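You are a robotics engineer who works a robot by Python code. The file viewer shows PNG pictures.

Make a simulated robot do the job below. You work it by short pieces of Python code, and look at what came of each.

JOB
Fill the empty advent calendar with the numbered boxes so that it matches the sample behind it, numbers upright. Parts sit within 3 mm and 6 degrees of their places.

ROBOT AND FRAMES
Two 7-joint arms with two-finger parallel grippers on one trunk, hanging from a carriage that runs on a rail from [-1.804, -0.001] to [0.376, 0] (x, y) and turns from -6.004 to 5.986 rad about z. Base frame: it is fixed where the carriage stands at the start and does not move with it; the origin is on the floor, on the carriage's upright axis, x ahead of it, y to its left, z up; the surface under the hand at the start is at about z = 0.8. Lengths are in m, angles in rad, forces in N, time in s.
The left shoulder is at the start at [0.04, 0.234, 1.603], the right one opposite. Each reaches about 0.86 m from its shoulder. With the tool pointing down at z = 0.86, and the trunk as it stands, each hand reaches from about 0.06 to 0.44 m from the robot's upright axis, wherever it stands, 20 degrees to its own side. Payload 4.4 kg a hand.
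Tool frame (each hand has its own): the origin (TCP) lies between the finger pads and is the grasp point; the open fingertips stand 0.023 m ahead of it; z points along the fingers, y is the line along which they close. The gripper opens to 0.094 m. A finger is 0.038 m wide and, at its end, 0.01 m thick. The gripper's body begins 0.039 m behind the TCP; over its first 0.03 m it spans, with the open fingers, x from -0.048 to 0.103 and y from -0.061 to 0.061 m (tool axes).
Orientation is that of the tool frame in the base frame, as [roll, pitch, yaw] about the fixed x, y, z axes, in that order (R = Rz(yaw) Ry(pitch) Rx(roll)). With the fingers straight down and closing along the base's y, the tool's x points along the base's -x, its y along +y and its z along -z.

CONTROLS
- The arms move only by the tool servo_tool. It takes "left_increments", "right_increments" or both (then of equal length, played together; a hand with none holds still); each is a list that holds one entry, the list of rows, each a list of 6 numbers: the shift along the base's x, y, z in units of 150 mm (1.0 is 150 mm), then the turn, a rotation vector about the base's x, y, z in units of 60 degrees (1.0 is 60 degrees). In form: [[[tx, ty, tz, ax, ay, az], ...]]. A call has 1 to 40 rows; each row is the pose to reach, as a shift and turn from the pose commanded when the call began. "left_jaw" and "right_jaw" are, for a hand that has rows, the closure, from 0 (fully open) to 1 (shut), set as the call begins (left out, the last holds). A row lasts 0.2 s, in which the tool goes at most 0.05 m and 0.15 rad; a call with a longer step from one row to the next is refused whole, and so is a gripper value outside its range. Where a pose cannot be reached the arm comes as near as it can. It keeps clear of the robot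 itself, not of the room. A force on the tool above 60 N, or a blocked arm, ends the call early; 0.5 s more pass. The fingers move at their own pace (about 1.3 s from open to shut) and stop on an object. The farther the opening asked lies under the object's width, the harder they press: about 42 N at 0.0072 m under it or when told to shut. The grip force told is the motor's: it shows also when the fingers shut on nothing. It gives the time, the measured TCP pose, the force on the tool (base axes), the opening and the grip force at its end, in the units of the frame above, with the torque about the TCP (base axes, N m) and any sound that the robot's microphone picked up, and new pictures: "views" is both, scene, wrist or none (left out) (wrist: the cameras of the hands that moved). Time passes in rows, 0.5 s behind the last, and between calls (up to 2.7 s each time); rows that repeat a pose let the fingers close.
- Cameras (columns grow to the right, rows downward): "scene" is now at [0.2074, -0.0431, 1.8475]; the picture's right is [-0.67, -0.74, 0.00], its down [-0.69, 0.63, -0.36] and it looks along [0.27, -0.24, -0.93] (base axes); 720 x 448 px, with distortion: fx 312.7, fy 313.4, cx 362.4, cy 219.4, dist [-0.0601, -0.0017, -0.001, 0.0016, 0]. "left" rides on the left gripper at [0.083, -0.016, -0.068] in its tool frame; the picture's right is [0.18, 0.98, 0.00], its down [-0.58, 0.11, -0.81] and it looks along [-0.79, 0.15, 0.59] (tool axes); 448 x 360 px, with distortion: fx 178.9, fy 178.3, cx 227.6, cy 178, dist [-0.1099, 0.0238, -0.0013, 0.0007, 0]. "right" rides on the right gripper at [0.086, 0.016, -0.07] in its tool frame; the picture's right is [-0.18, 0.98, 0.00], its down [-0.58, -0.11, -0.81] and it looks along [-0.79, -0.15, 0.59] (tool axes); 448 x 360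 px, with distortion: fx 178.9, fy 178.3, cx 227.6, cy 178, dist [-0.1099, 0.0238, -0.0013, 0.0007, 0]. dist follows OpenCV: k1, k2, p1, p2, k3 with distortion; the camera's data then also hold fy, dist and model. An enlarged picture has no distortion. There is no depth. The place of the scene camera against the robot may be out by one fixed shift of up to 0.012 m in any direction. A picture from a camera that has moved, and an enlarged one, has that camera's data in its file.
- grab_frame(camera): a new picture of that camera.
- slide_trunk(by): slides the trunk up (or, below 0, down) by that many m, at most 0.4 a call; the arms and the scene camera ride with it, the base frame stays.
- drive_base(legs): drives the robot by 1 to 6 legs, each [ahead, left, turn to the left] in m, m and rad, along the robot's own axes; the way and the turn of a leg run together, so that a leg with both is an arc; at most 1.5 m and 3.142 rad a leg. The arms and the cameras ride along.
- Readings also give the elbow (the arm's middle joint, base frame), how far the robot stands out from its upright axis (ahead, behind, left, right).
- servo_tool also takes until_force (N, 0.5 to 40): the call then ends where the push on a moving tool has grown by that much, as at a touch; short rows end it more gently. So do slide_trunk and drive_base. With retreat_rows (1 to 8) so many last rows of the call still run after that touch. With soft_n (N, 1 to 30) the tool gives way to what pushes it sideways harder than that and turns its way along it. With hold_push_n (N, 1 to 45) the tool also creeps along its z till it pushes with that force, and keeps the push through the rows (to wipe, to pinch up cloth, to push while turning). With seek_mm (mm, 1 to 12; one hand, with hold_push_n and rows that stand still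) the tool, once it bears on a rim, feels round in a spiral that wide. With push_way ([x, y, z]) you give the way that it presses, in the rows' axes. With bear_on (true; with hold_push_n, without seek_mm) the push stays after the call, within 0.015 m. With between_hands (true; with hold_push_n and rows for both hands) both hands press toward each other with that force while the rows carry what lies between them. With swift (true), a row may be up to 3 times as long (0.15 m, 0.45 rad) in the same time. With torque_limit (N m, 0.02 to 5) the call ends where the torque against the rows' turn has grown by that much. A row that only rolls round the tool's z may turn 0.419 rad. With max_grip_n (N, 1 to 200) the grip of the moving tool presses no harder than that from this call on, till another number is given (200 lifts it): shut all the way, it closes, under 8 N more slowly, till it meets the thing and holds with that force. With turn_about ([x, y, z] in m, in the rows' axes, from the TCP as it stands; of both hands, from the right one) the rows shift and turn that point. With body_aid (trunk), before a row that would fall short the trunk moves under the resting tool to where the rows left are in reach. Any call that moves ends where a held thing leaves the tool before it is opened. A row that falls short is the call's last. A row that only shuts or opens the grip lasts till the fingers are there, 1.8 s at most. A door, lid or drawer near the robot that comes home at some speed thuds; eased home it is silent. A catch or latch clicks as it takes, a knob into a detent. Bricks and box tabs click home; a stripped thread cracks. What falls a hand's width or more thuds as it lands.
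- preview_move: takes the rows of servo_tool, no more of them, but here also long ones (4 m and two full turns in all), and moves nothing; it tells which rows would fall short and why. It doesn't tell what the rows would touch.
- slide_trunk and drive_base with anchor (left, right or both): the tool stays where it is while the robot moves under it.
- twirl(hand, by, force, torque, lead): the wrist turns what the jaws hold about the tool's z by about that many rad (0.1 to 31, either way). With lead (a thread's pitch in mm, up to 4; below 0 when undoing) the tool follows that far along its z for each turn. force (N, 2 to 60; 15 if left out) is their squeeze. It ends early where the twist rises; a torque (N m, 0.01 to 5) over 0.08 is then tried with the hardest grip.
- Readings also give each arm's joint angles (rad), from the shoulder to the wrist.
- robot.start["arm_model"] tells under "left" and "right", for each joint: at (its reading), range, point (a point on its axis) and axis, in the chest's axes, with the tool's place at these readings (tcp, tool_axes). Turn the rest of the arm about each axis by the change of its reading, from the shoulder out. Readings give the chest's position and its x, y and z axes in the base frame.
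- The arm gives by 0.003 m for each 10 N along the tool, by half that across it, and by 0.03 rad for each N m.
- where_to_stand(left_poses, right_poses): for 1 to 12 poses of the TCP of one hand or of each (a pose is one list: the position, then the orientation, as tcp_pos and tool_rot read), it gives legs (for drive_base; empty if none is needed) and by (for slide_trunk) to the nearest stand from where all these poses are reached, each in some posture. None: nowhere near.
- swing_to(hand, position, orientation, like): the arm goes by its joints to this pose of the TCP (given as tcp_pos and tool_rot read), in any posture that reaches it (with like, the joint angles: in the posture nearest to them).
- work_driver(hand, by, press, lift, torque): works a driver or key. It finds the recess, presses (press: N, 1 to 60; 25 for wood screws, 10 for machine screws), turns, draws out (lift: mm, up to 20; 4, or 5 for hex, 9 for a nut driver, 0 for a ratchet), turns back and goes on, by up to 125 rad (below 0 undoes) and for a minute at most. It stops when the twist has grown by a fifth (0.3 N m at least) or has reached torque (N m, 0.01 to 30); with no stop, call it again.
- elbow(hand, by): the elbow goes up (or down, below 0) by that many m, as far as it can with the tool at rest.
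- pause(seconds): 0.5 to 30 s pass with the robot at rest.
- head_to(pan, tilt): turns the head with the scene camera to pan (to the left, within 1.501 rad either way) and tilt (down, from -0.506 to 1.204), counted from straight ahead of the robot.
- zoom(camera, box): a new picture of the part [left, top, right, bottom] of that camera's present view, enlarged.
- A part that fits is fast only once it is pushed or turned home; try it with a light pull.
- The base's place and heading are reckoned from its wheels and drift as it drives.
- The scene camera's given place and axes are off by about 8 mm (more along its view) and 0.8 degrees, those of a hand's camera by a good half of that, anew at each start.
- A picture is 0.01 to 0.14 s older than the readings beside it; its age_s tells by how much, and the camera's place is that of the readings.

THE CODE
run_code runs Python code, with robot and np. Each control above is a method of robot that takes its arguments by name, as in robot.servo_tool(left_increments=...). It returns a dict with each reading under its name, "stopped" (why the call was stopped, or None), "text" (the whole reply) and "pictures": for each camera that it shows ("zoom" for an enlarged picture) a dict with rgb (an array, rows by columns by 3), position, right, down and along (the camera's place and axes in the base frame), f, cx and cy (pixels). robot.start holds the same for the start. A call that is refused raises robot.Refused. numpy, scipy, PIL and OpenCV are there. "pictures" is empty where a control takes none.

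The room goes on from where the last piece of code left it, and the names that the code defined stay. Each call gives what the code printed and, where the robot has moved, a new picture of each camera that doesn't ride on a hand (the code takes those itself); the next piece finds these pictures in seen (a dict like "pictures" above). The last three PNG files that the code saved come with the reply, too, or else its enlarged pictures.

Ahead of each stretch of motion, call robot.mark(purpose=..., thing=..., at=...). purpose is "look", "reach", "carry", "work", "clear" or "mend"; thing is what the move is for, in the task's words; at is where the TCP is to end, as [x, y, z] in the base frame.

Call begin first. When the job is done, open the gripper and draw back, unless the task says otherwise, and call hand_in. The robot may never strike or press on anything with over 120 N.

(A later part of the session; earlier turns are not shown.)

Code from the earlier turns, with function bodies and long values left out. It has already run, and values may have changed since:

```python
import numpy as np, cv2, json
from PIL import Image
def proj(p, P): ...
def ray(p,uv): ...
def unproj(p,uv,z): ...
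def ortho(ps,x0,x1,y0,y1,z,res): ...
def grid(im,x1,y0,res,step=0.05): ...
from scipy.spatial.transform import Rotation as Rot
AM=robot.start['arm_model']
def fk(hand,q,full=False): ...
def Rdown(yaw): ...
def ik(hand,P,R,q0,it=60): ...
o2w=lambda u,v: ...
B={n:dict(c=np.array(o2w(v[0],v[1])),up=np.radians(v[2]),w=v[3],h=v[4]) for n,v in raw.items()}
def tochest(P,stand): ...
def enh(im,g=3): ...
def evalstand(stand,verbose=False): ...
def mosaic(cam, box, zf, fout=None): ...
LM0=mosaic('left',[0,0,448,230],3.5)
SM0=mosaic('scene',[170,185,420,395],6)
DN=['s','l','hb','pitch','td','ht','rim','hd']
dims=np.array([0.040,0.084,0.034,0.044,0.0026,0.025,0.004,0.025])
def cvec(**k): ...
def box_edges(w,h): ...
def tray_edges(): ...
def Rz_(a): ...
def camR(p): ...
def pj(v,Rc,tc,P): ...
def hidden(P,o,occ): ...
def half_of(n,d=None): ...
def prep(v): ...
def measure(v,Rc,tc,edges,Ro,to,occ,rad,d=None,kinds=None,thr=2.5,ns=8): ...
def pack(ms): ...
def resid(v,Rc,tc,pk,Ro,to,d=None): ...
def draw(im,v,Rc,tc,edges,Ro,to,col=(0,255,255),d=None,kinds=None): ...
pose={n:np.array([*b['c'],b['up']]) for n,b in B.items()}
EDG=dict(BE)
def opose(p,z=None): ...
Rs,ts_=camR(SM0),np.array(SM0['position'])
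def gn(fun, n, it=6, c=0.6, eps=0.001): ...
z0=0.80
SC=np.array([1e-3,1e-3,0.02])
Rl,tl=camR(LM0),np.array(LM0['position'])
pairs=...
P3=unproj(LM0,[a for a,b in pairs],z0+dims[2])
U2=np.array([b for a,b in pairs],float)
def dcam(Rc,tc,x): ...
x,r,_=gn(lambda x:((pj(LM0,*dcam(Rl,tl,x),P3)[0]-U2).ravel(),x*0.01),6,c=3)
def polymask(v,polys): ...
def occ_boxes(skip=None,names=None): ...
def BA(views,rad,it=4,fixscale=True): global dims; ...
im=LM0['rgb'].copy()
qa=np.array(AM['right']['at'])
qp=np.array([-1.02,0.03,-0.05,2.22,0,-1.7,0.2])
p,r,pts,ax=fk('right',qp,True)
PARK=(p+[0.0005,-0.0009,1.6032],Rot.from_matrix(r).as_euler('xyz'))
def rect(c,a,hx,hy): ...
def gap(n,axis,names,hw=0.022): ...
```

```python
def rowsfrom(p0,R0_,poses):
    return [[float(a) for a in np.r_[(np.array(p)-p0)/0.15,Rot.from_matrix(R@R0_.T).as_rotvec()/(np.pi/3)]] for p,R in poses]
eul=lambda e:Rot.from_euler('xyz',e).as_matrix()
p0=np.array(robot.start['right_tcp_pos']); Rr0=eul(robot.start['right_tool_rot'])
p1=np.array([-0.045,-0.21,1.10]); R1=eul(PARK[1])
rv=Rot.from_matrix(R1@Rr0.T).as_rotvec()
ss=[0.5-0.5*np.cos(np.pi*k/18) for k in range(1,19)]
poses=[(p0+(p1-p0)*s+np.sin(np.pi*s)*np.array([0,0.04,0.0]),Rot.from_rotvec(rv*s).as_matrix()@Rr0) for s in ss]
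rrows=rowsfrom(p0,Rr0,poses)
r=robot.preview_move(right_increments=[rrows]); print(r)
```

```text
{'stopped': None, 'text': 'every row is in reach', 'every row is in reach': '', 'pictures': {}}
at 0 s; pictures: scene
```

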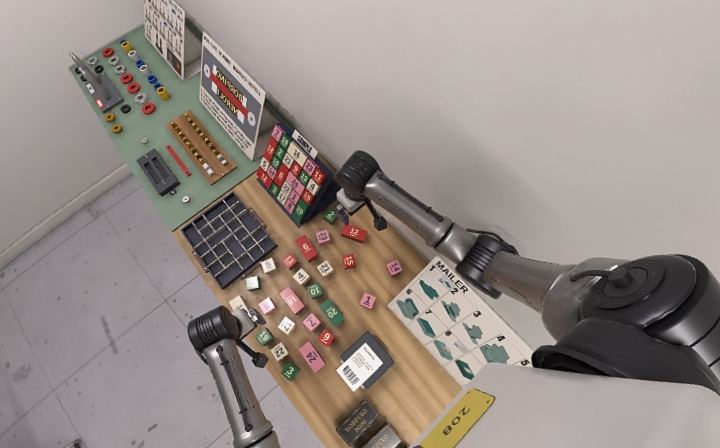

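```python
def simpath(hand,q,poses,stand):
    q=np.array(q,float); out=[]
    for P,R in poses:
        Pc,Rzz=tochest(P,stand); q,e,pts=ik(hand,Pc,Rzz.T@R,q,it=6); out.append((q.copy(),e,Rzz@pts[3]+[stand[0],0,stand[2]]))
    return out
sim=simpath('right',qa,poses,(0,0,1.603))
print([round(o[2][1],3) for o in sim])
assert min(o[2][1] for o in sim)>-0.335
def brief(r,h='left'):
    print('t',r['clock'],'stop',r['stopped'],'pos',r[h+'_tcp_pos'],'rot',r[h+'_tool_rot'],'F',r[h+'_force'],'open',r[h+'_opening'],r[h+'_finger_force'],'q',r[h+'_joint angles'],'elb',r[h+'_elbow'])
robot.mark(purpose='clear',thing='idle right hand, out of the way of the boxes and the wall',at=p1.tolist())
r=robot.servo_tool(right_increments=[rrows[:10]]); print(r['text'])
```

```text
[np.float64(-0.329), np.float64(-0.328), np.float64(-0.327), np.float64(-0.325), np.float64(-0.323), np.float64(-0.32), np.float64(-0.317), np.float64(-0.315), np.float64(-0.315), np.float64(-0.316), np.float64(-0.32), np.float64(-0.324), np.float64(-0.33), np.float64(-0.335), np.float64(-0.339), np.float64(-0.341), np.float64(-0.343), np.float64(-0.344)]
Traceback (most recent call last):
  File "code15", line 9, in <module>
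    assert min(o[2][1] for o in sim)>-0.335
           ^^^^^^^^^^^^^^^^^^^^^^^^^^^^^^^^
AssertionError
at 0 s; pictures: none, as the robot has not moved
```

```python
def brief(r,h='left'):
    print('t',r['clock'],'stop',r['stopped'],'pos',r[h+'_tcp_pos'],'rot',r[h+'_tool_rot'],'F',r[h+'_force'],'open',r[h+'_opening'],r[h+'_finger_force'],'q',r[h+'_joint angles'],'elb',r[h+'_elbow'])
pm=np.array([0.22,-0.19,1.11])
ss=[0.5-0.5*np.cos(np.pi*k/9) for k in range(1,10)]
poses=[(p0+(pm-p0)*s,Rot.from_rotvec(rv*s*0.4).as_matrix()@Rr0) for s in ss]
sim=simpath('right',qa,poses,(0,0,1.603)); print([round(float(o[2][1]),3) for o in sim])
assert min(o[2][1] for o in sim)>-0.331
robot.mark(purpose='clear',thing='idle right hand, out of the way of the boxes and the wall',at=PARK[0].tolist())
r=robot.servo_tool(right_increments=[rowsfrom(p0,Rr0,poses)]); print(r['text'])
qa2=np.array(r['right_joint angles'])
for s in np.linspace(0,1,6):
    p,rr,pts,ax=fk('right',qa2+(qp-qa2)*s,True); print(np.round(p+[0,0,1.603],3),np.round(pts[3]+[0,0,1.603],3))
```

```text
[-0.329, -0.329, -0.327, -0.325, -0.321, -0.317, -0.314, -0.312, -0.311]
clock: 2.2
left_tcp_pos: [0.4187, 0.1599, 1.0429]
left_tool_rot: [-3.141, -0.001, 3.141]
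left_force: [1.4, 0.6, 0.5]
left_wrist_torque: [0.01, 0.01, -0.05]
left_opening: 0.0943
left_finger_force: 0.1
left_joint angles: [0.086, 0.023, -0.239, 1.506, 0.042, -1.583, 0.237]
left_elbow: [0.1023, 0.2376, 1.2327]
right_tcp_pos: [0.2182, -0.1889, 1.1108]
right_tool_rot: [-3.118, -0.196, 3.088]
right_force: [0.3, 0.4, 0.4]
right_wrist_torque: [0.02, -0.02, 0.04]
right_opening: 0.0936
right_finger_force: 0.0
right_joint angles: [-0.33, 0.236, -0.326, 2.121, 0.176, -1.916, 0.473]
right_elbow: [-0.0501, -0.3123, 1.2445]
right joints allow a turn about the tool's z of: [1.222, -4.887]
trunk travel left (down, up): [-0.74, 0.03]
robot x, y, heading: [0.0005, 0.0033, -0.001]
stands out: [0.467, 0.123, 0.295, 0.38]
chest position: [0.0004, -0.0009, 1.6032]
chest axes: [[1.0, 0.0, -0.0001], [0.0, 1.0, 0.0], [0.0001, 0.0, 1.0]]
head pan, tilt: [-0.738, 1.201]
[ 0.219 -0.189  1.109] [-0.051 -0.312  1.247]
[ 0.17  -0.192  1.094] [-0.1   -0.299  1.26 ]
[ 0.118 -0.197  1.084] [-0.146 -0.285  1.281]
[ 0.064 -0.204  1.08 ] [-0.19  -0.271  1.308]
[ 0.008 -0.214  1.082] [-0.229 -0.258  1.341]
[-0.049 -0.225  1.091] [-0.263 -0.244  1.38 ]
at 2 s; pictures: scene
```

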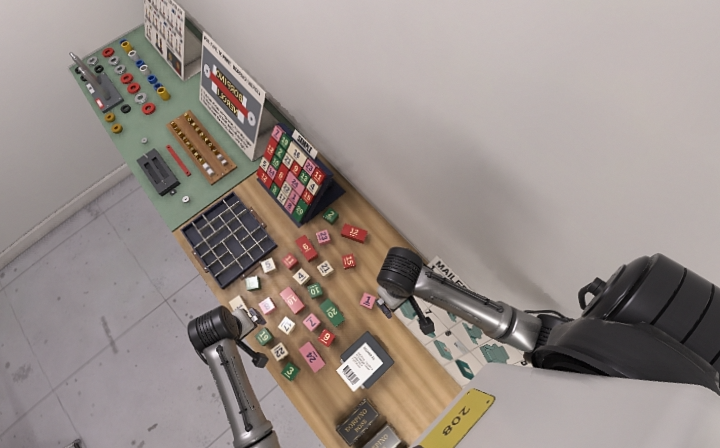

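```python
SM1=mosaic('scene',[250,110,375,250],6); Image.fromarray(SM1['rgb']).save('a.png')
RM1=mosaic('right',[0,0,448,230],2.5); Image.fromarray(RM1['rgb']).save('b.png')
r=robot.swing_to(hand='right',position=PARK[0].tolist(),orientation=PARK[1].tolist(),like=qp.tolist()); print(r['text'])
```

```text
clock: 4.4
left_tcp_pos: [0.4189, 0.1602, 1.0431]
left_tool_rot: [-3.141, -0.001, 3.141]
left_force: [0.0, -0.3, -0.1]
left_wrist_torque: [-0.02, -0.04, 0.01]
left_opening: 0.0943
left_finger_force: 0.1
left_joint angles: [0.084, 0.023, -0.239, 1.508, 0.042, -1.585, 0.237]
left_elbow: [0.1026, 0.2389, 1.2324]
right_tcp_pos: [-0.049, -0.2255, 1.0926]
right_tool_rot: [-3.062, -0.494, 2.98]
right_force: [-0.2, 0.4, 1.0]
right_wrist_torque: [0.01, 0.0, 0.01]
right_opening: 0.0936
right_finger_force: 0.0
right_joint angles: [-1.021, 0.033, -0.051, 2.222, -0.002, -1.7, 0.201]
right_elbow: [-0.2629, -0.2468, 1.3807]
trunk travel left (down, up): [-0.74, 0.03]
robot x, y, heading: [0.0005, 0.0033, -0.001]
stands out: [0.467, 0.331, 0.295, 0.296]
chest position: [-0.0, 0.0002, 1.6023]
chest axes: [[1.0, 0.0, 0.0001], [0.0, 1.0, 0.0003], [-0.0001, -0.0003, 1.0]]
head pan, tilt: [-0.738, 1.201]
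at 4 s; pictures: scene, a.png, b.png
```

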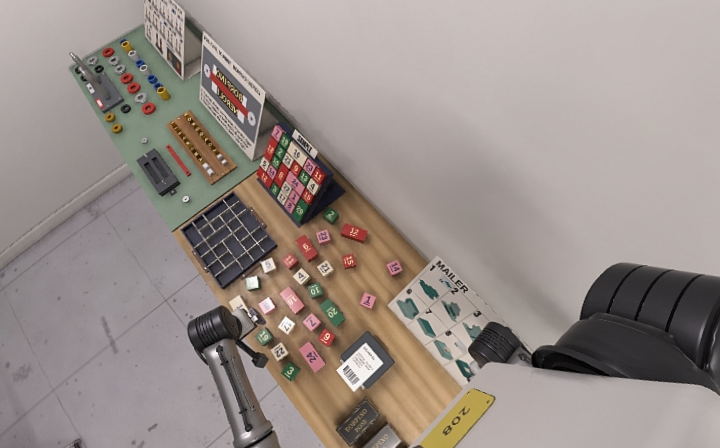

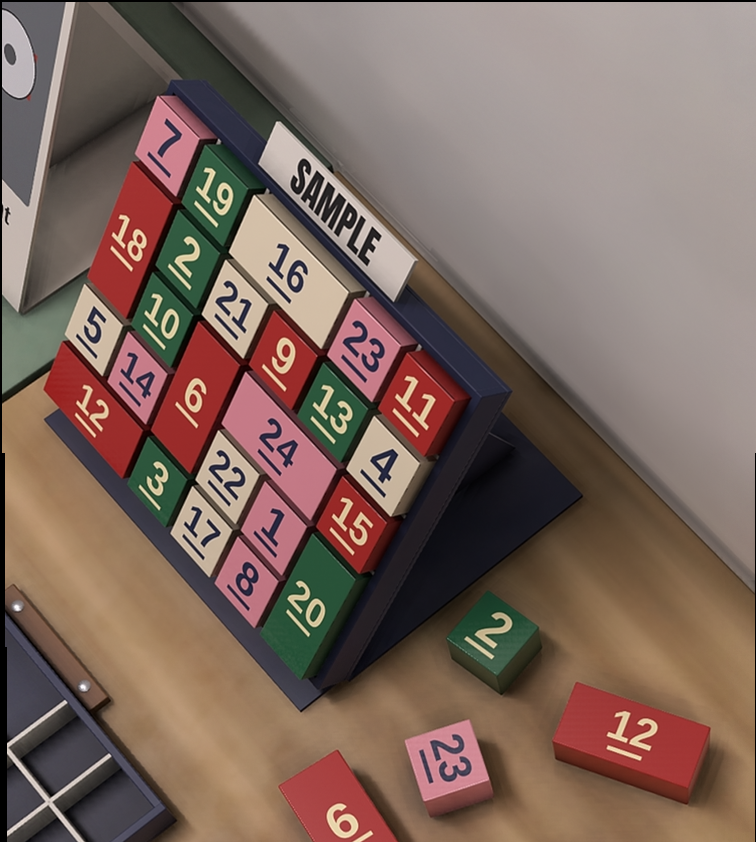

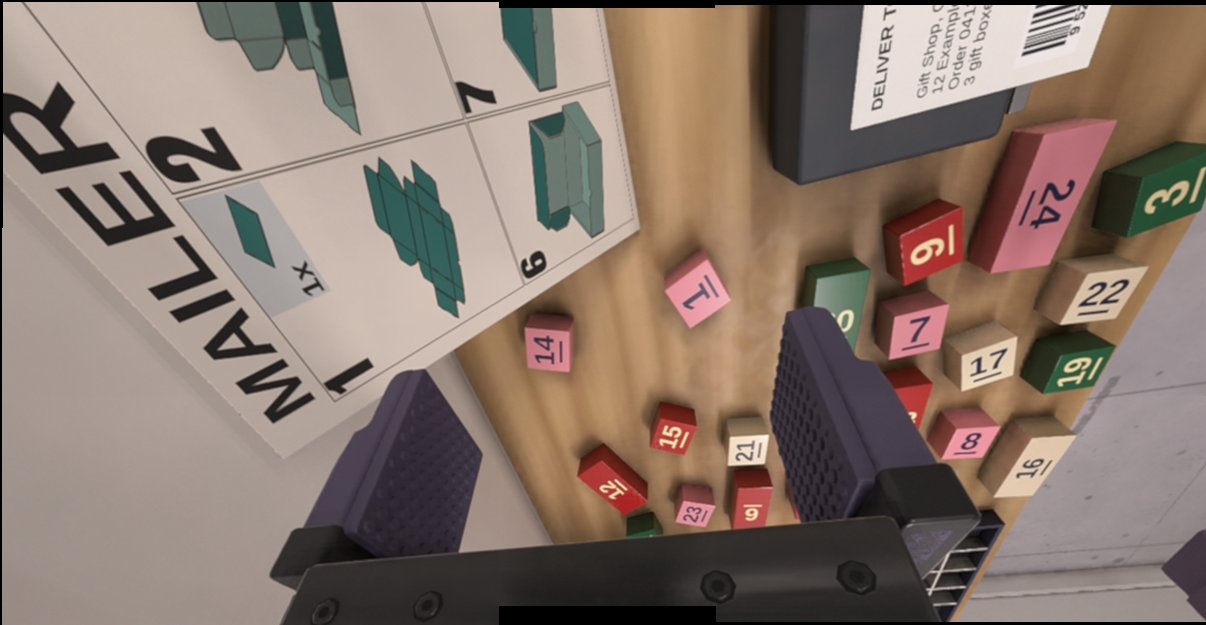

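```python
robot.mark(purpose='reach',thing='box 19, from a stand that reaches all boxes and the calendar',at=[0.419,0.17,0.90])
r=robot.drive_base(legs=[[0.22,0,0],[0,0,-0.9]],anchor='left'); print(r['text'])
last=r
```

```text
clock: 16.6
left_tcp_pos: [0.4201, 0.1605, 1.0435]
left_tool_rot: [-3.141, -0.001, 3.135]
left_force: [1.3, 0.0, -0.4]
left_wrist_torque: [-0.01, 0.01, 0.05]
left_opening: 0.0943
left_finger_force: 0.0
left_joint angles: [-1.044, -0.079, 0.133, 2.117, 0.086, -1.075, 0.726]
left_elbow: [0.2149, 0.338, 1.3861]
right_tcp_pos: [0.0091, -0.1014, 1.0914]
right_tool_rot: [-3.06, -0.494, 2.074]
right_force: [-0.7, 0.1, -1.5]
right_wrist_torque: [-0.02, 0.01, -0.01]
right_opening: 0.0936
right_finger_force: 0.1
right_joint angles: [-1.019, 0.033, -0.051, 2.222, -0.002, -1.703, 0.201]
right_elbow: [-0.1406, 0.0535, 1.3802]
trunk travel left (down, up): [-0.74, 0.03]
robot x, y, heading: [0.2175, 0.0002, -0.912]
stands out: [0.269, 0.341, 0.312, 0.296]
chest position: [0.2166, 0.0014, 1.6025]
chest axes: [[0.6157, -0.788, 0.0], [0.788, 0.6157, 0.0], [0.0, 0.0, 1.0]]
head pan, tilt: [-0.738, 1.201]
at 17 s; pictures: scene
```

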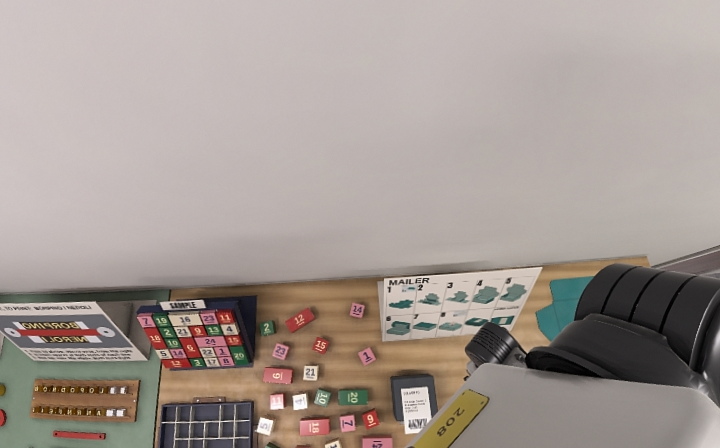

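```python
HV=[]
def handview(tag,box=[0,0,448,230],zf=3.5,r=None):
    r=r or last
    v=mosaic('left',box,zf); v['tag']=tag
    v['tcp']=np.array(r['left_tcp_pos']); v['Rt']=eul(r['left_tool_rot']); v['open']=r['left_opening']; v['q']=r['left_joint angles']
    return v
v=handview('stand_hi'); HV.append(v)
r=robot.slide_trunk(by=-0.13); last=r; brief(r); brief(r,'right')
r=robot.head_to(pan=1.25,tilt=1.2); last=r; print(r['text'])
v=handview('stand_lo'); HV.append(v); Image.fromarray(v['rgb']).save('a.png')
```

```text
t 18.8 stop None pos [0.4206, 0.1605, 0.9135] rot [-3.141, -0.003, 3.135] F [0.4, 0.3, 0.6] open 0.0943 0.2 q [-1.044, -0.079, 0.133, 2.115, 0.087, -1.075, 0.724] elb [0.216, 0.3382, 1.2597]
t 18.8 stop None pos [0.0079, -0.1002, 0.9613] rot [-3.06, -0.494, 2.074] F [0.0, 0.0, 0.3] open 0.0936 0.1 q [-1.018, 0.033, -0.051, 2.22, -0.002, -1.703, 0.201] elb [-0.1373, 0.0566, 1.2509]
clock: 21.1
left_tcp_pos: [0.4208, 0.1604, 0.9132]
left_tool_rot: [-3.139, -0.001, 3.135]
left_force: [0.1, -0.6, -0.4]
left_wrist_torque: [0.0, 0.01, 0.0]
left_opening: 0.0943
left_finger_force: 0.1
left_joint angles: [-1.042, -0.079, 0.133, 2.115, 0.087, -1.073, 0.724]
left_elbow: [0.216, 0.3382, 1.2597]
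right_tcp_pos: [0.0079, -0.1001, 0.9612]
right_tool_rot: [-3.06, -0.494, 2.074]
right_force: [-0.7, 0.2, 0.0]
right_wrist_torque: [0.01, -0.01, 0.0]
right_opening: 0.0936
right_finger_force: 0.0
right_joint angles: [-1.018, 0.033, -0.051, 2.22, -0.002, -1.703, 0.201]
right_elbow: [-0.1373, 0.0566, 1.2509]
trunk travel left (down, up): [-0.61, 0.16]
robot x, y, heading: [0.2175, 0.0002, -0.912]
stands out: [0.235, 0.341, 0.313, 0.296]
chest position: [0.2169, 0.0006, 1.4734]
chest axes: [[0.6157, -0.788, 0.0], [0.788, 0.6157, 0.0], [0.0, 0.0, 1.0]]
head pan, tilt: [1.251, 1.199]
at 21 s; pictures: scene, a.png
```

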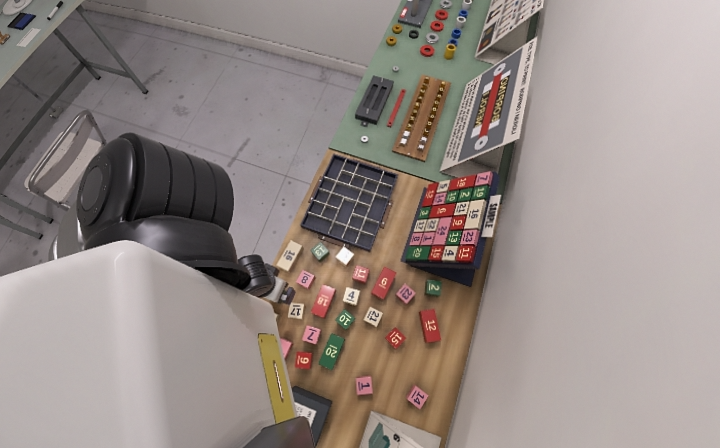

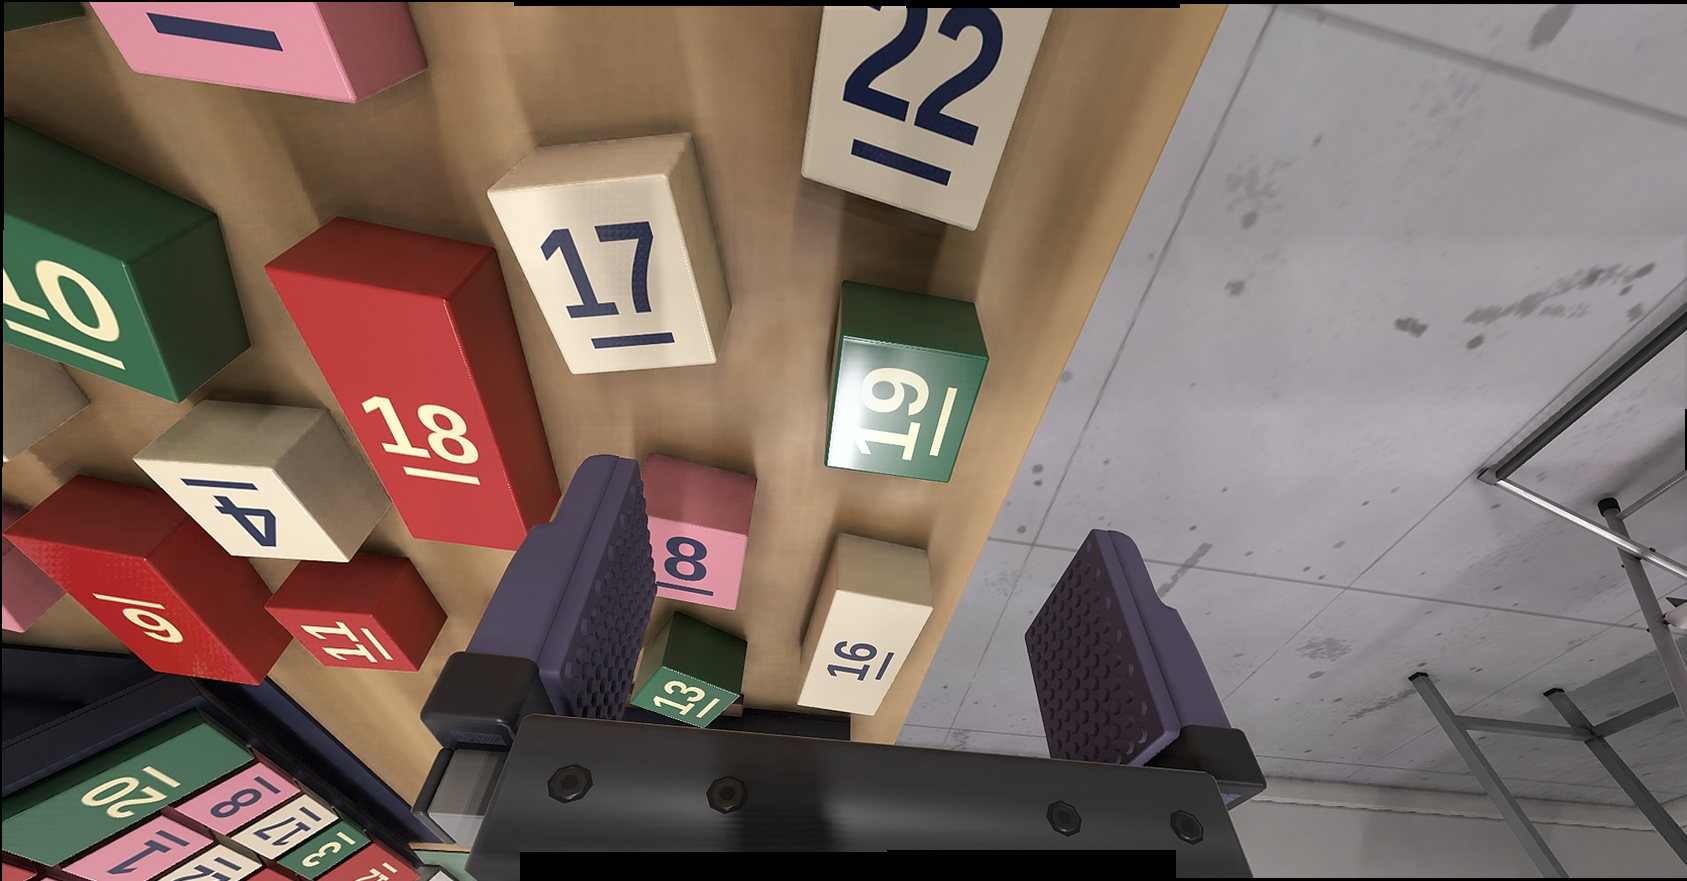

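```python
LM0.update(tcp=np.array(robot.start['left_tcp_pos']),Rt=eul(robot.start['left_tool_rot']),open=0.0943,tag='start')
for v in [LM0]+HV:
    print(np.round(v['Rt'].T@(v['position']-v['tcp']),4), np.round(v['Rt'].T@camR(v),4).T.ravel())
cn_t=np.array([0.083,-0.016,-0.068]); cn_R=camR(dict(right=[0.1848,0.9828,0],down=[-0.5815,0.1093,-0.8062],along=[-0.7923,0.149,0.5917]))
HE=dict(R=cn_R.copy(),t=cn_t.copy())
def grip_occ(Rc,tc,op,he=None,m=0.004):
    he=he or HE
    Rt=Rc@he['R'].T; tt=tc-Rt@he['t']; o=[]
    for sg in (1,-1):
        o.append((Rt,tt+Rt@np.array([0,sg*(op/2+0.007),-0.010]),np.array([0.020+m,0.007+m,0.034+m])))
        o.append((Rt,tt+Rt@np.array([0,sg*(op/2+0.010),-0.03]),np.array([0.024+m,0.012+m,0.014+m])))
    o.append((Rt,tt+Rt@np.array([0,0,-0.07]),np.array([0.028+m,0.06+m,0.032+m])))
    return o
present=set(B)
def fitcam(v,rads=(14,8,4,2.5,2),names=None,extra=[],verbose=True):
    names=list(present)+['T'] if names is None else names
    for rad in rads:
        go=(grip_occ(v['R'],v['t'],v['open']) if v['cam']=='left' else [])+extra
        obs=[]
        for n in names:
            pk=pack(measure(v,v['R'],v['t'],EDG[n],*opose(pose[n]),occ_boxes(n,present)+go,rad,kinds=('top','div','rim') if rad>5 else None))
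            if pk is not None: obs.append((n,pk))
        f=lambda x:(np.concatenate([resid(v,*dcam(v['R'],v['t'],x),pk,*opose(pose[n])) for n,pk in obs]),x*0.02)
        x,r,C=gn(f,6,c=max(0.5,rad/5)); v['R'],v['t']=dcam(v['R'],v['t'],x)
    if verbose: print(v.get('tag'),'n',len(r),'med',round(float(np.median(np.abs(r))),2),'inl',round(float((np.abs(r)<1).mean()),2))
def show(v,fn='a.png',names=None,sc=1,crop=None,more=None):
    im=v['rgb'].copy()
    for n in (list(present)+['T'] if names is None else names): draw(im,v,v['R'],v['t'],EDG[n],*opose(pose[n]))
    if more: more(im)
    if crop: im=im[crop[1]:crop[3],crop[0]:crop[2]]
    Image.fromarray(cv2.resize(im,None,fx=sc,fy=sc) if sc!=1 else im).save(fn)
dR=LM0['R']@camR(LM0).T; dt=LM0['t']-LM0['position']
for v in HV:
    v['R']=dR@camR(v); v['t']=v['position']+dt
    fitcam(v,(20,14,8,4,2.5,2))
for v in [LM0]+HV: print(np.round((v['t']-v['position'])*1000,2),np.round(np.degrees(Rot.from_matrix(v['R']@camR(v).T).as_rotvec()),2))
show(HV[1],'a.png')
SM2=mosaic('scene',[270,140,450,420],6); SM2['tag']='scene2'
SM2['R'],SM2['t']=camR(SM2),np.array(SM2['position']); show(SM2,'b.png')
```

```text
[ 0.0819 -0.0159 -0.069 ] [ 0.1858  0.9826 -0.0013 -0.5806  0.1087 -0.8069 -0.7927  0.1506  0.5907]
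[ 0.0824 -0.0173 -0.0686] [ 0.1844  0.9828  0.0013 -0.582   0.1102 -0.8057 -0.792   0.1479  0.5923]
[ 0.0845 -0.0164 -0.0687] [ 0.1833  0.9831 -0.001  -0.5806  0.1075 -0.8071 -0.7933  0.1485  0.5905]
stand_hi n 885 med 0.16 inl 0.98
stand_lo n 354 med 0.33 inl 0.9
[-8.39  8.38  5.72] [ 0.24 -0.13 -0.82]
[-8.19  8.    5.82] [ 0.35 -0.21 -0.8 ]
[-6.3   7.16  7.62] [ 0.3   0.   -0.74]
at 21 s; pictures: a.png, b.png
```

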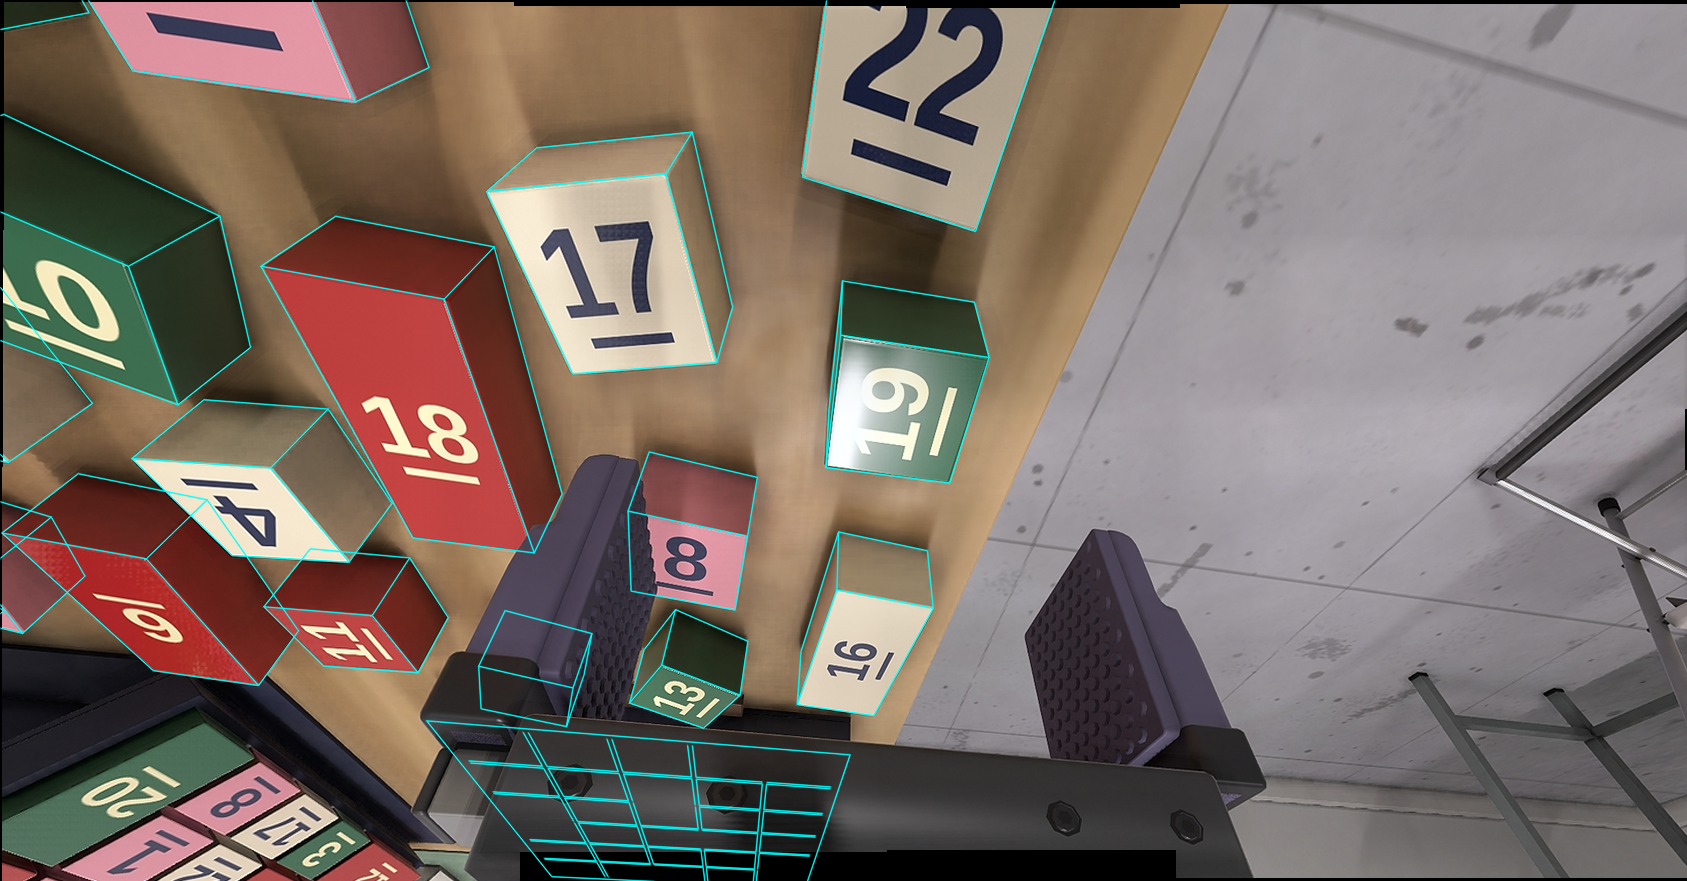

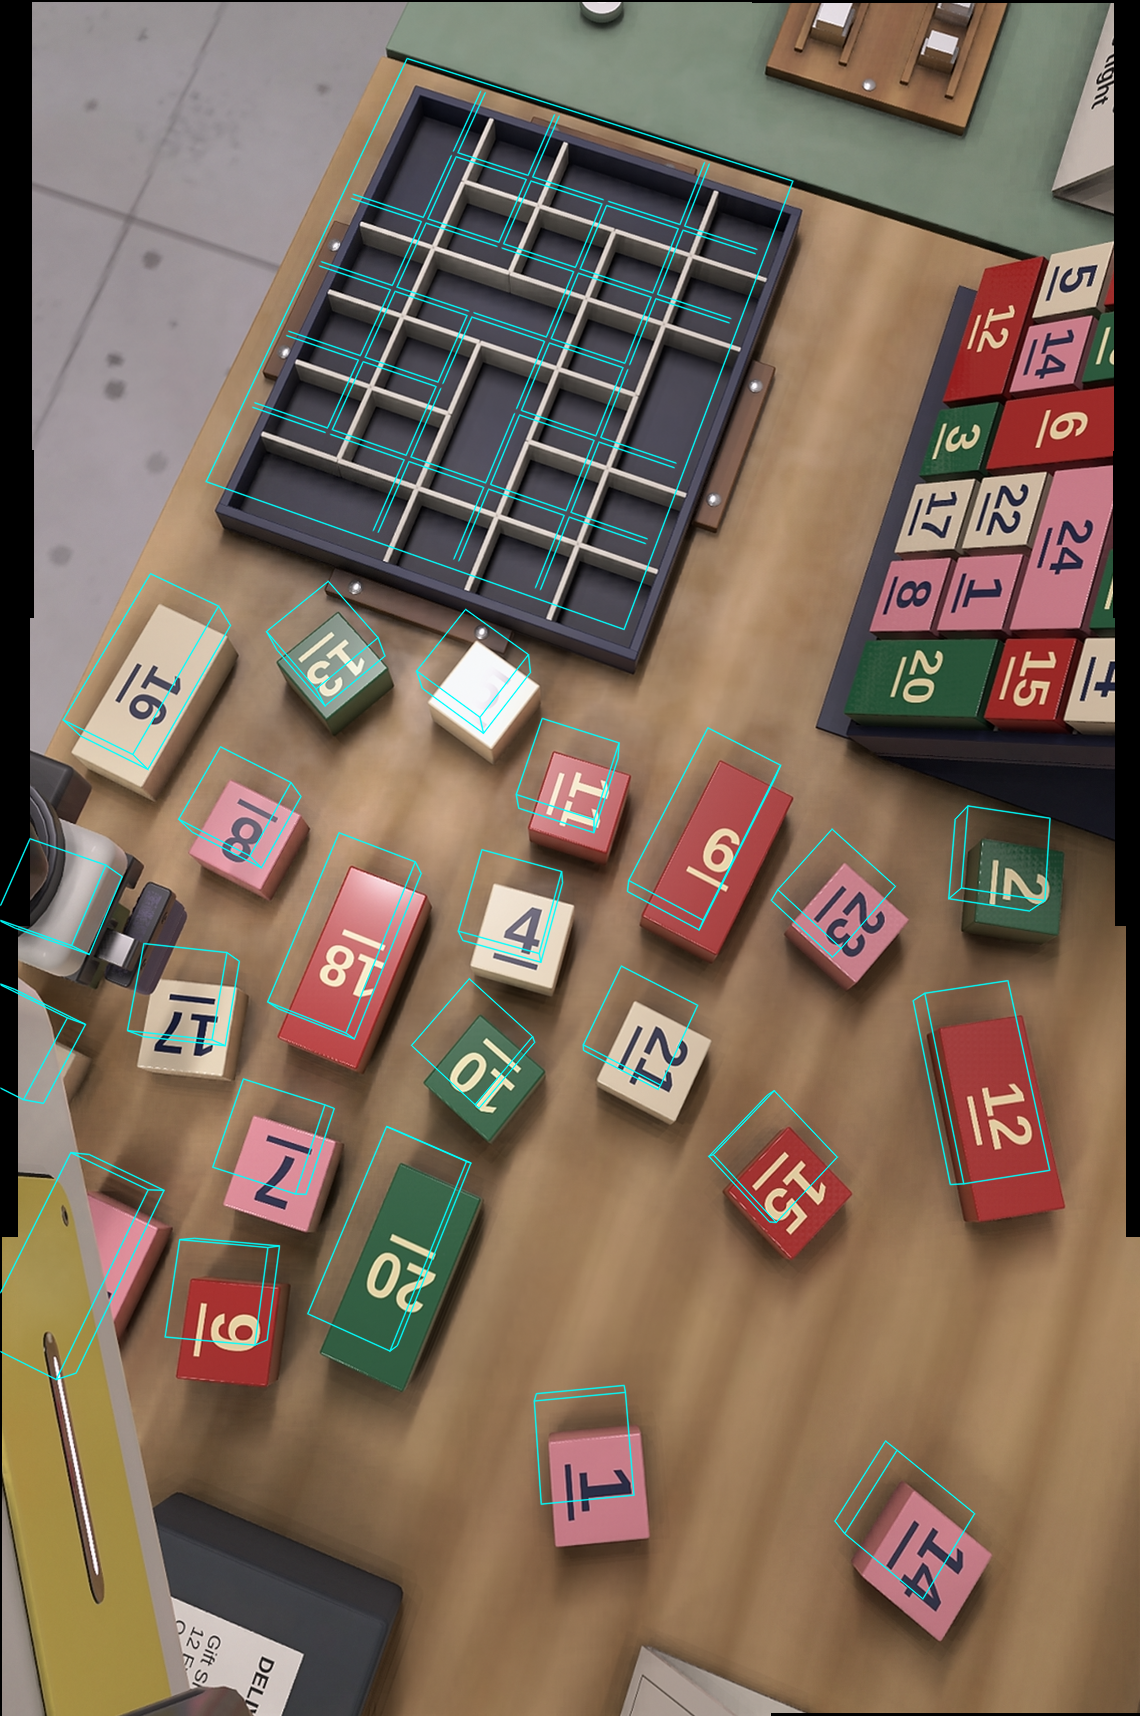

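```python
pairs=[((407,60),(416,87)),((792,181),(802,211)),((206,482),(216,510)),((626,629),(635,659)),((536,1402),(549,1439)),((633,1495),(649,1537)),((166,1337),(177,1378)),((1049,1170),(1063,1207)),((1050,818),(1064,848)),((975,1514),(991,1555))]
P3=np.vstack([unproj(SM2,[a for a,b in pairs[:4]],z0+dims[5]),unproj(SM2,[a for a,b in pairs[4:]],z0+dims[2])]); U2=np.array([b for a,b in pairs],float)
x,r,_=gn(lambda x:((pj(SM2,*dcam(SM2['R'],SM2['t'],x),P3)[0]-U2).ravel(),x*0.01),6,c=3); print(x,r.std())
SM2['R'],SM2['t']=dcam(SM2['R'],SM2['t'],x)
polymask(SM2,[[(0,740),(90,780),(195,900),(155,1000),(60,1000),(115,1300),(200,1716),(0,1716)]])
fitcam(SM2,(5,3,2))
gm=[[(445,650),(545,510),(580,448),(648,450),(664,560),(664,620),(634,712),(1040,755),(1015,630),(1095,520),(1140,530),(1300,770),(1300,881),(400,881)]]
for v in HV: polymask(v,gm)
for rad in (3,2,2): BA([SM0,LM0,SM2]+HV,rad)
for v in [LM0]+HV: print(v['tag'],np.round(v['t']*1000,2),np.round((v['t']-v['tcp']-v['Rt']@cn_t)*1000,2),np.round(np.degrees(Rot.from_matrix(v['R']@(v['Rt']@cn_R).T).as_rotvec()),2))
F1=mosaic('left',[120,115,195,215],6); F2=mosaic('left',[270,135,345,225],6)
for F,fn in((F1,'a.png'),(F2,'b.png')):
    print(F['f'],F['cx'],F['cy'])
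    Image.fromarray(cv2.resize(np.clip(F['rgb']*1.8,0,255).astype(np.uint8),None,fx=2,fy=2,interpolation=cv2.INTER_CUBIC)).save(fn)
```

```text
[  2.99450717  15.96315475   0.1617024   -6.06195857 -10.42804415
  -0.85077983] 1.3155301552362493
scene2 n 1296 med 0.1 inl 0.97
rad 3 med res [0.12, 0.21, 0.09, 0.21, 0.29] {'s': np.float64(39.04), 'l': np.float64(82.8), 'hb': np.float64(33.0), 'pitch': np.float64(44.0), 'td': np.float64(2.71), 'ht': np.float64(25.69), 'rim': np.float64(5.07), 'hd': np.float64(25.05)}
rad 2 med res [0.1, 0.17, 0.07, 0.18, 0.2] {'s': np.float64(39.06), 'l': np.float64(82.83), 'hb': np.float64(32.99), 'pitch': np.float64(44.0), 'td': np.float64(2.71), 'ht': np.float64(25.73), 'rim': np.float64(5.1), 'hd': np.float64(25.14)}
rad 2 med res [0.1, 0.17, 0.08, 0.18, 0.17] {'s': np.float64(39.07), 'l': np.float64(82.83), 'hb': np.float64(32.99), 'pitch': np.float64(44.0), 'td': np.float64(2.71), 'ht': np.float64(25.92), 'rim': np.float64(5.06), 'hd': np.float64(25.23)}
start [ 328.32  152.67 1117.78] [-7.54  8.78  6.68] [ 0.29 -0.23 -0.77]
stand_hi [ 329.39  152.02 1118.17] [-7.68  6.93  6.58] [ 0.25 -0.18 -0.82]
stand_lo [329.79 152.24 989.41] [-7.97  7.12  8.09] [ 0.31 -0.13 -0.85]
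1000.7 635.2673358216484 375.6284374054273
989.0 -235.6 254.6
at 21 s; pictures: a.png, b.png
```

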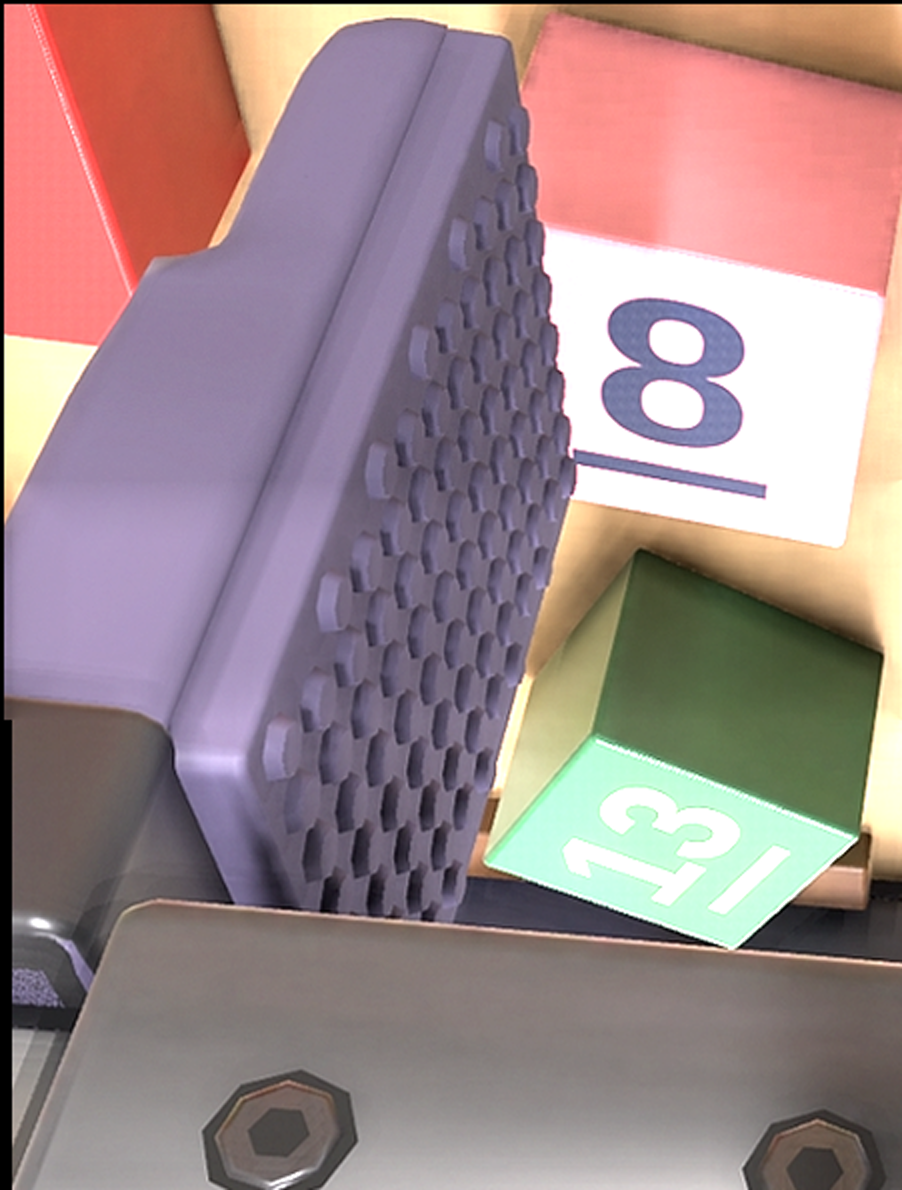

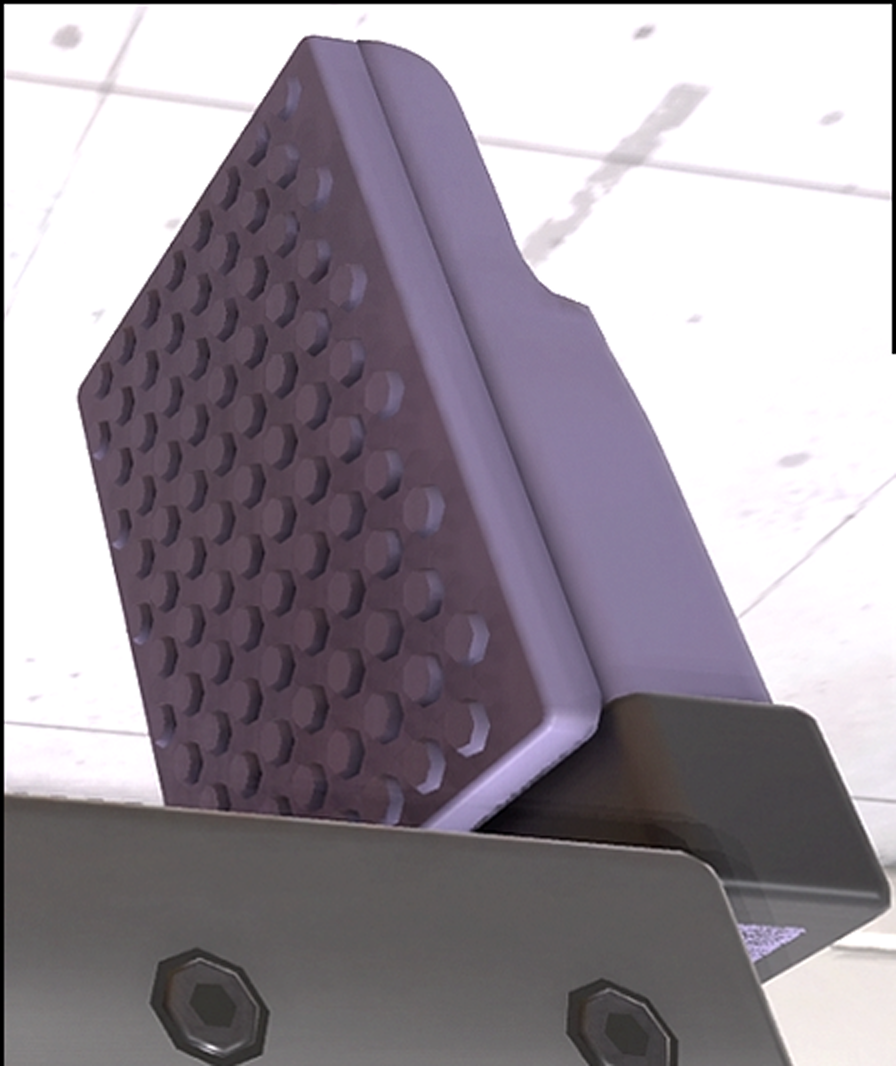

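```python
def nrm_(F,uv): return (np.array(uv,float)/2-0.25-[F['cx'],F['cy']])/F['f']
obsF=np.array([nrm_(F1,(507,38)),nrm_(F1,(246,765)),nrm_(F1,(570,492)),nrm_(F2,(308,38)),nrm_(F2,(547,720)),nrm_(F2,(80,398))])
u1=dict(f=1,cx=0,cy=0)
def ff(x):
    Rc,tc=dcam(cn_R,cn_t,x[:6]); y=0.04715+0.0004+x[8]*1e-3; hx=0.0185+x[6]*1e-3; zr=-0.022+x[7]*1e-3; zt=0.0227
    P=np.array([[hx,-y,zt],[hx,-y,zr],[-hx,-y,zt],[hx,y,zt],[hx,y,zr],[-hx,y,zt]])
    return ((pj(u1,Rc,tc,P)[0]-obsF)*1000).ravel(), np.r_[x[:3]/4,x[3:6]/8,x[6]/1,x[7]/5,x[8]/0.3]
x,r,C=gn(ff,9,c=3); print(np.round(x,2),np.round(r,1),np.round(np.sqrt(np.diag(C)),2))
HE['R'],HE['t']=dcam(cn_R,cn_t,x[:6])
def toolpose(v): 
    Rt=v['R']@HE['R'].T; return Rt, v['t']-Rt@HE['t']
for v in [LM0]+HV:
    Rt,tt=toolpose(v); print(v['tag'],np.round((tt-v['tcp'])*1000,2),np.round(np.degrees(Rot.from_matrix(Rt@v['Rt'].T).as_rotvec()),2))
print(pose[19],np.degrees(pose[19][2]))
```

```text
[10.11 -1.94 -7.92 -5.87 -6.67  1.83  0.08 -5.37 -0.23] [ 0.3  1.2 -0.7 -0.1  0.4 -1.1  0.7  0.2  0.6 -0.4 -2.1  0.1] [0.65 0.3  0.72 1.46 3.34 1.87 0.16 0.36 0.29]
start [ 2.56  9.58 -1.52] [-0.04  0.16 -0.66]
stand_hi [ 2.37  7.52 -1.72] [-0.08  0.21 -0.72]
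stand_lo [ 2.01  7.75 -0.27] [-0.02  0.26 -0.74]
[ 0.41886562  0.17859633 -1.55010416] -88.81442606279505
at 21 s; pictures: none, as the robot has not moved
```

```python
SM3=mosaic('scene',[395,165,515,300],6); SM3['R'],SM3['t']=SM2['R'],SM2['t']
SM1['R'],SM1['t']=SM0['R'],SM0['t']
Image.fromarray(np.clip(SM3['rgb']*1.5,0,255).astype(np.uint8)).save('a.png')
SM4=mosaic('scene',[225,235,320,325],6); Image.fromarray(cv2.resize(np.clip(SM4['rgb']*1.4,0,255).astype(np.uint8),None,fx=1.5,fy=1.5)).save('b.png')
for F in (F1,):
    pass
G=mosaic('left',[60,160,400,360],2); Image.fromarray(G['rgb']).save('c.png')
```

```text
at 21 s; pictures: a.png, b.png, c.png
```

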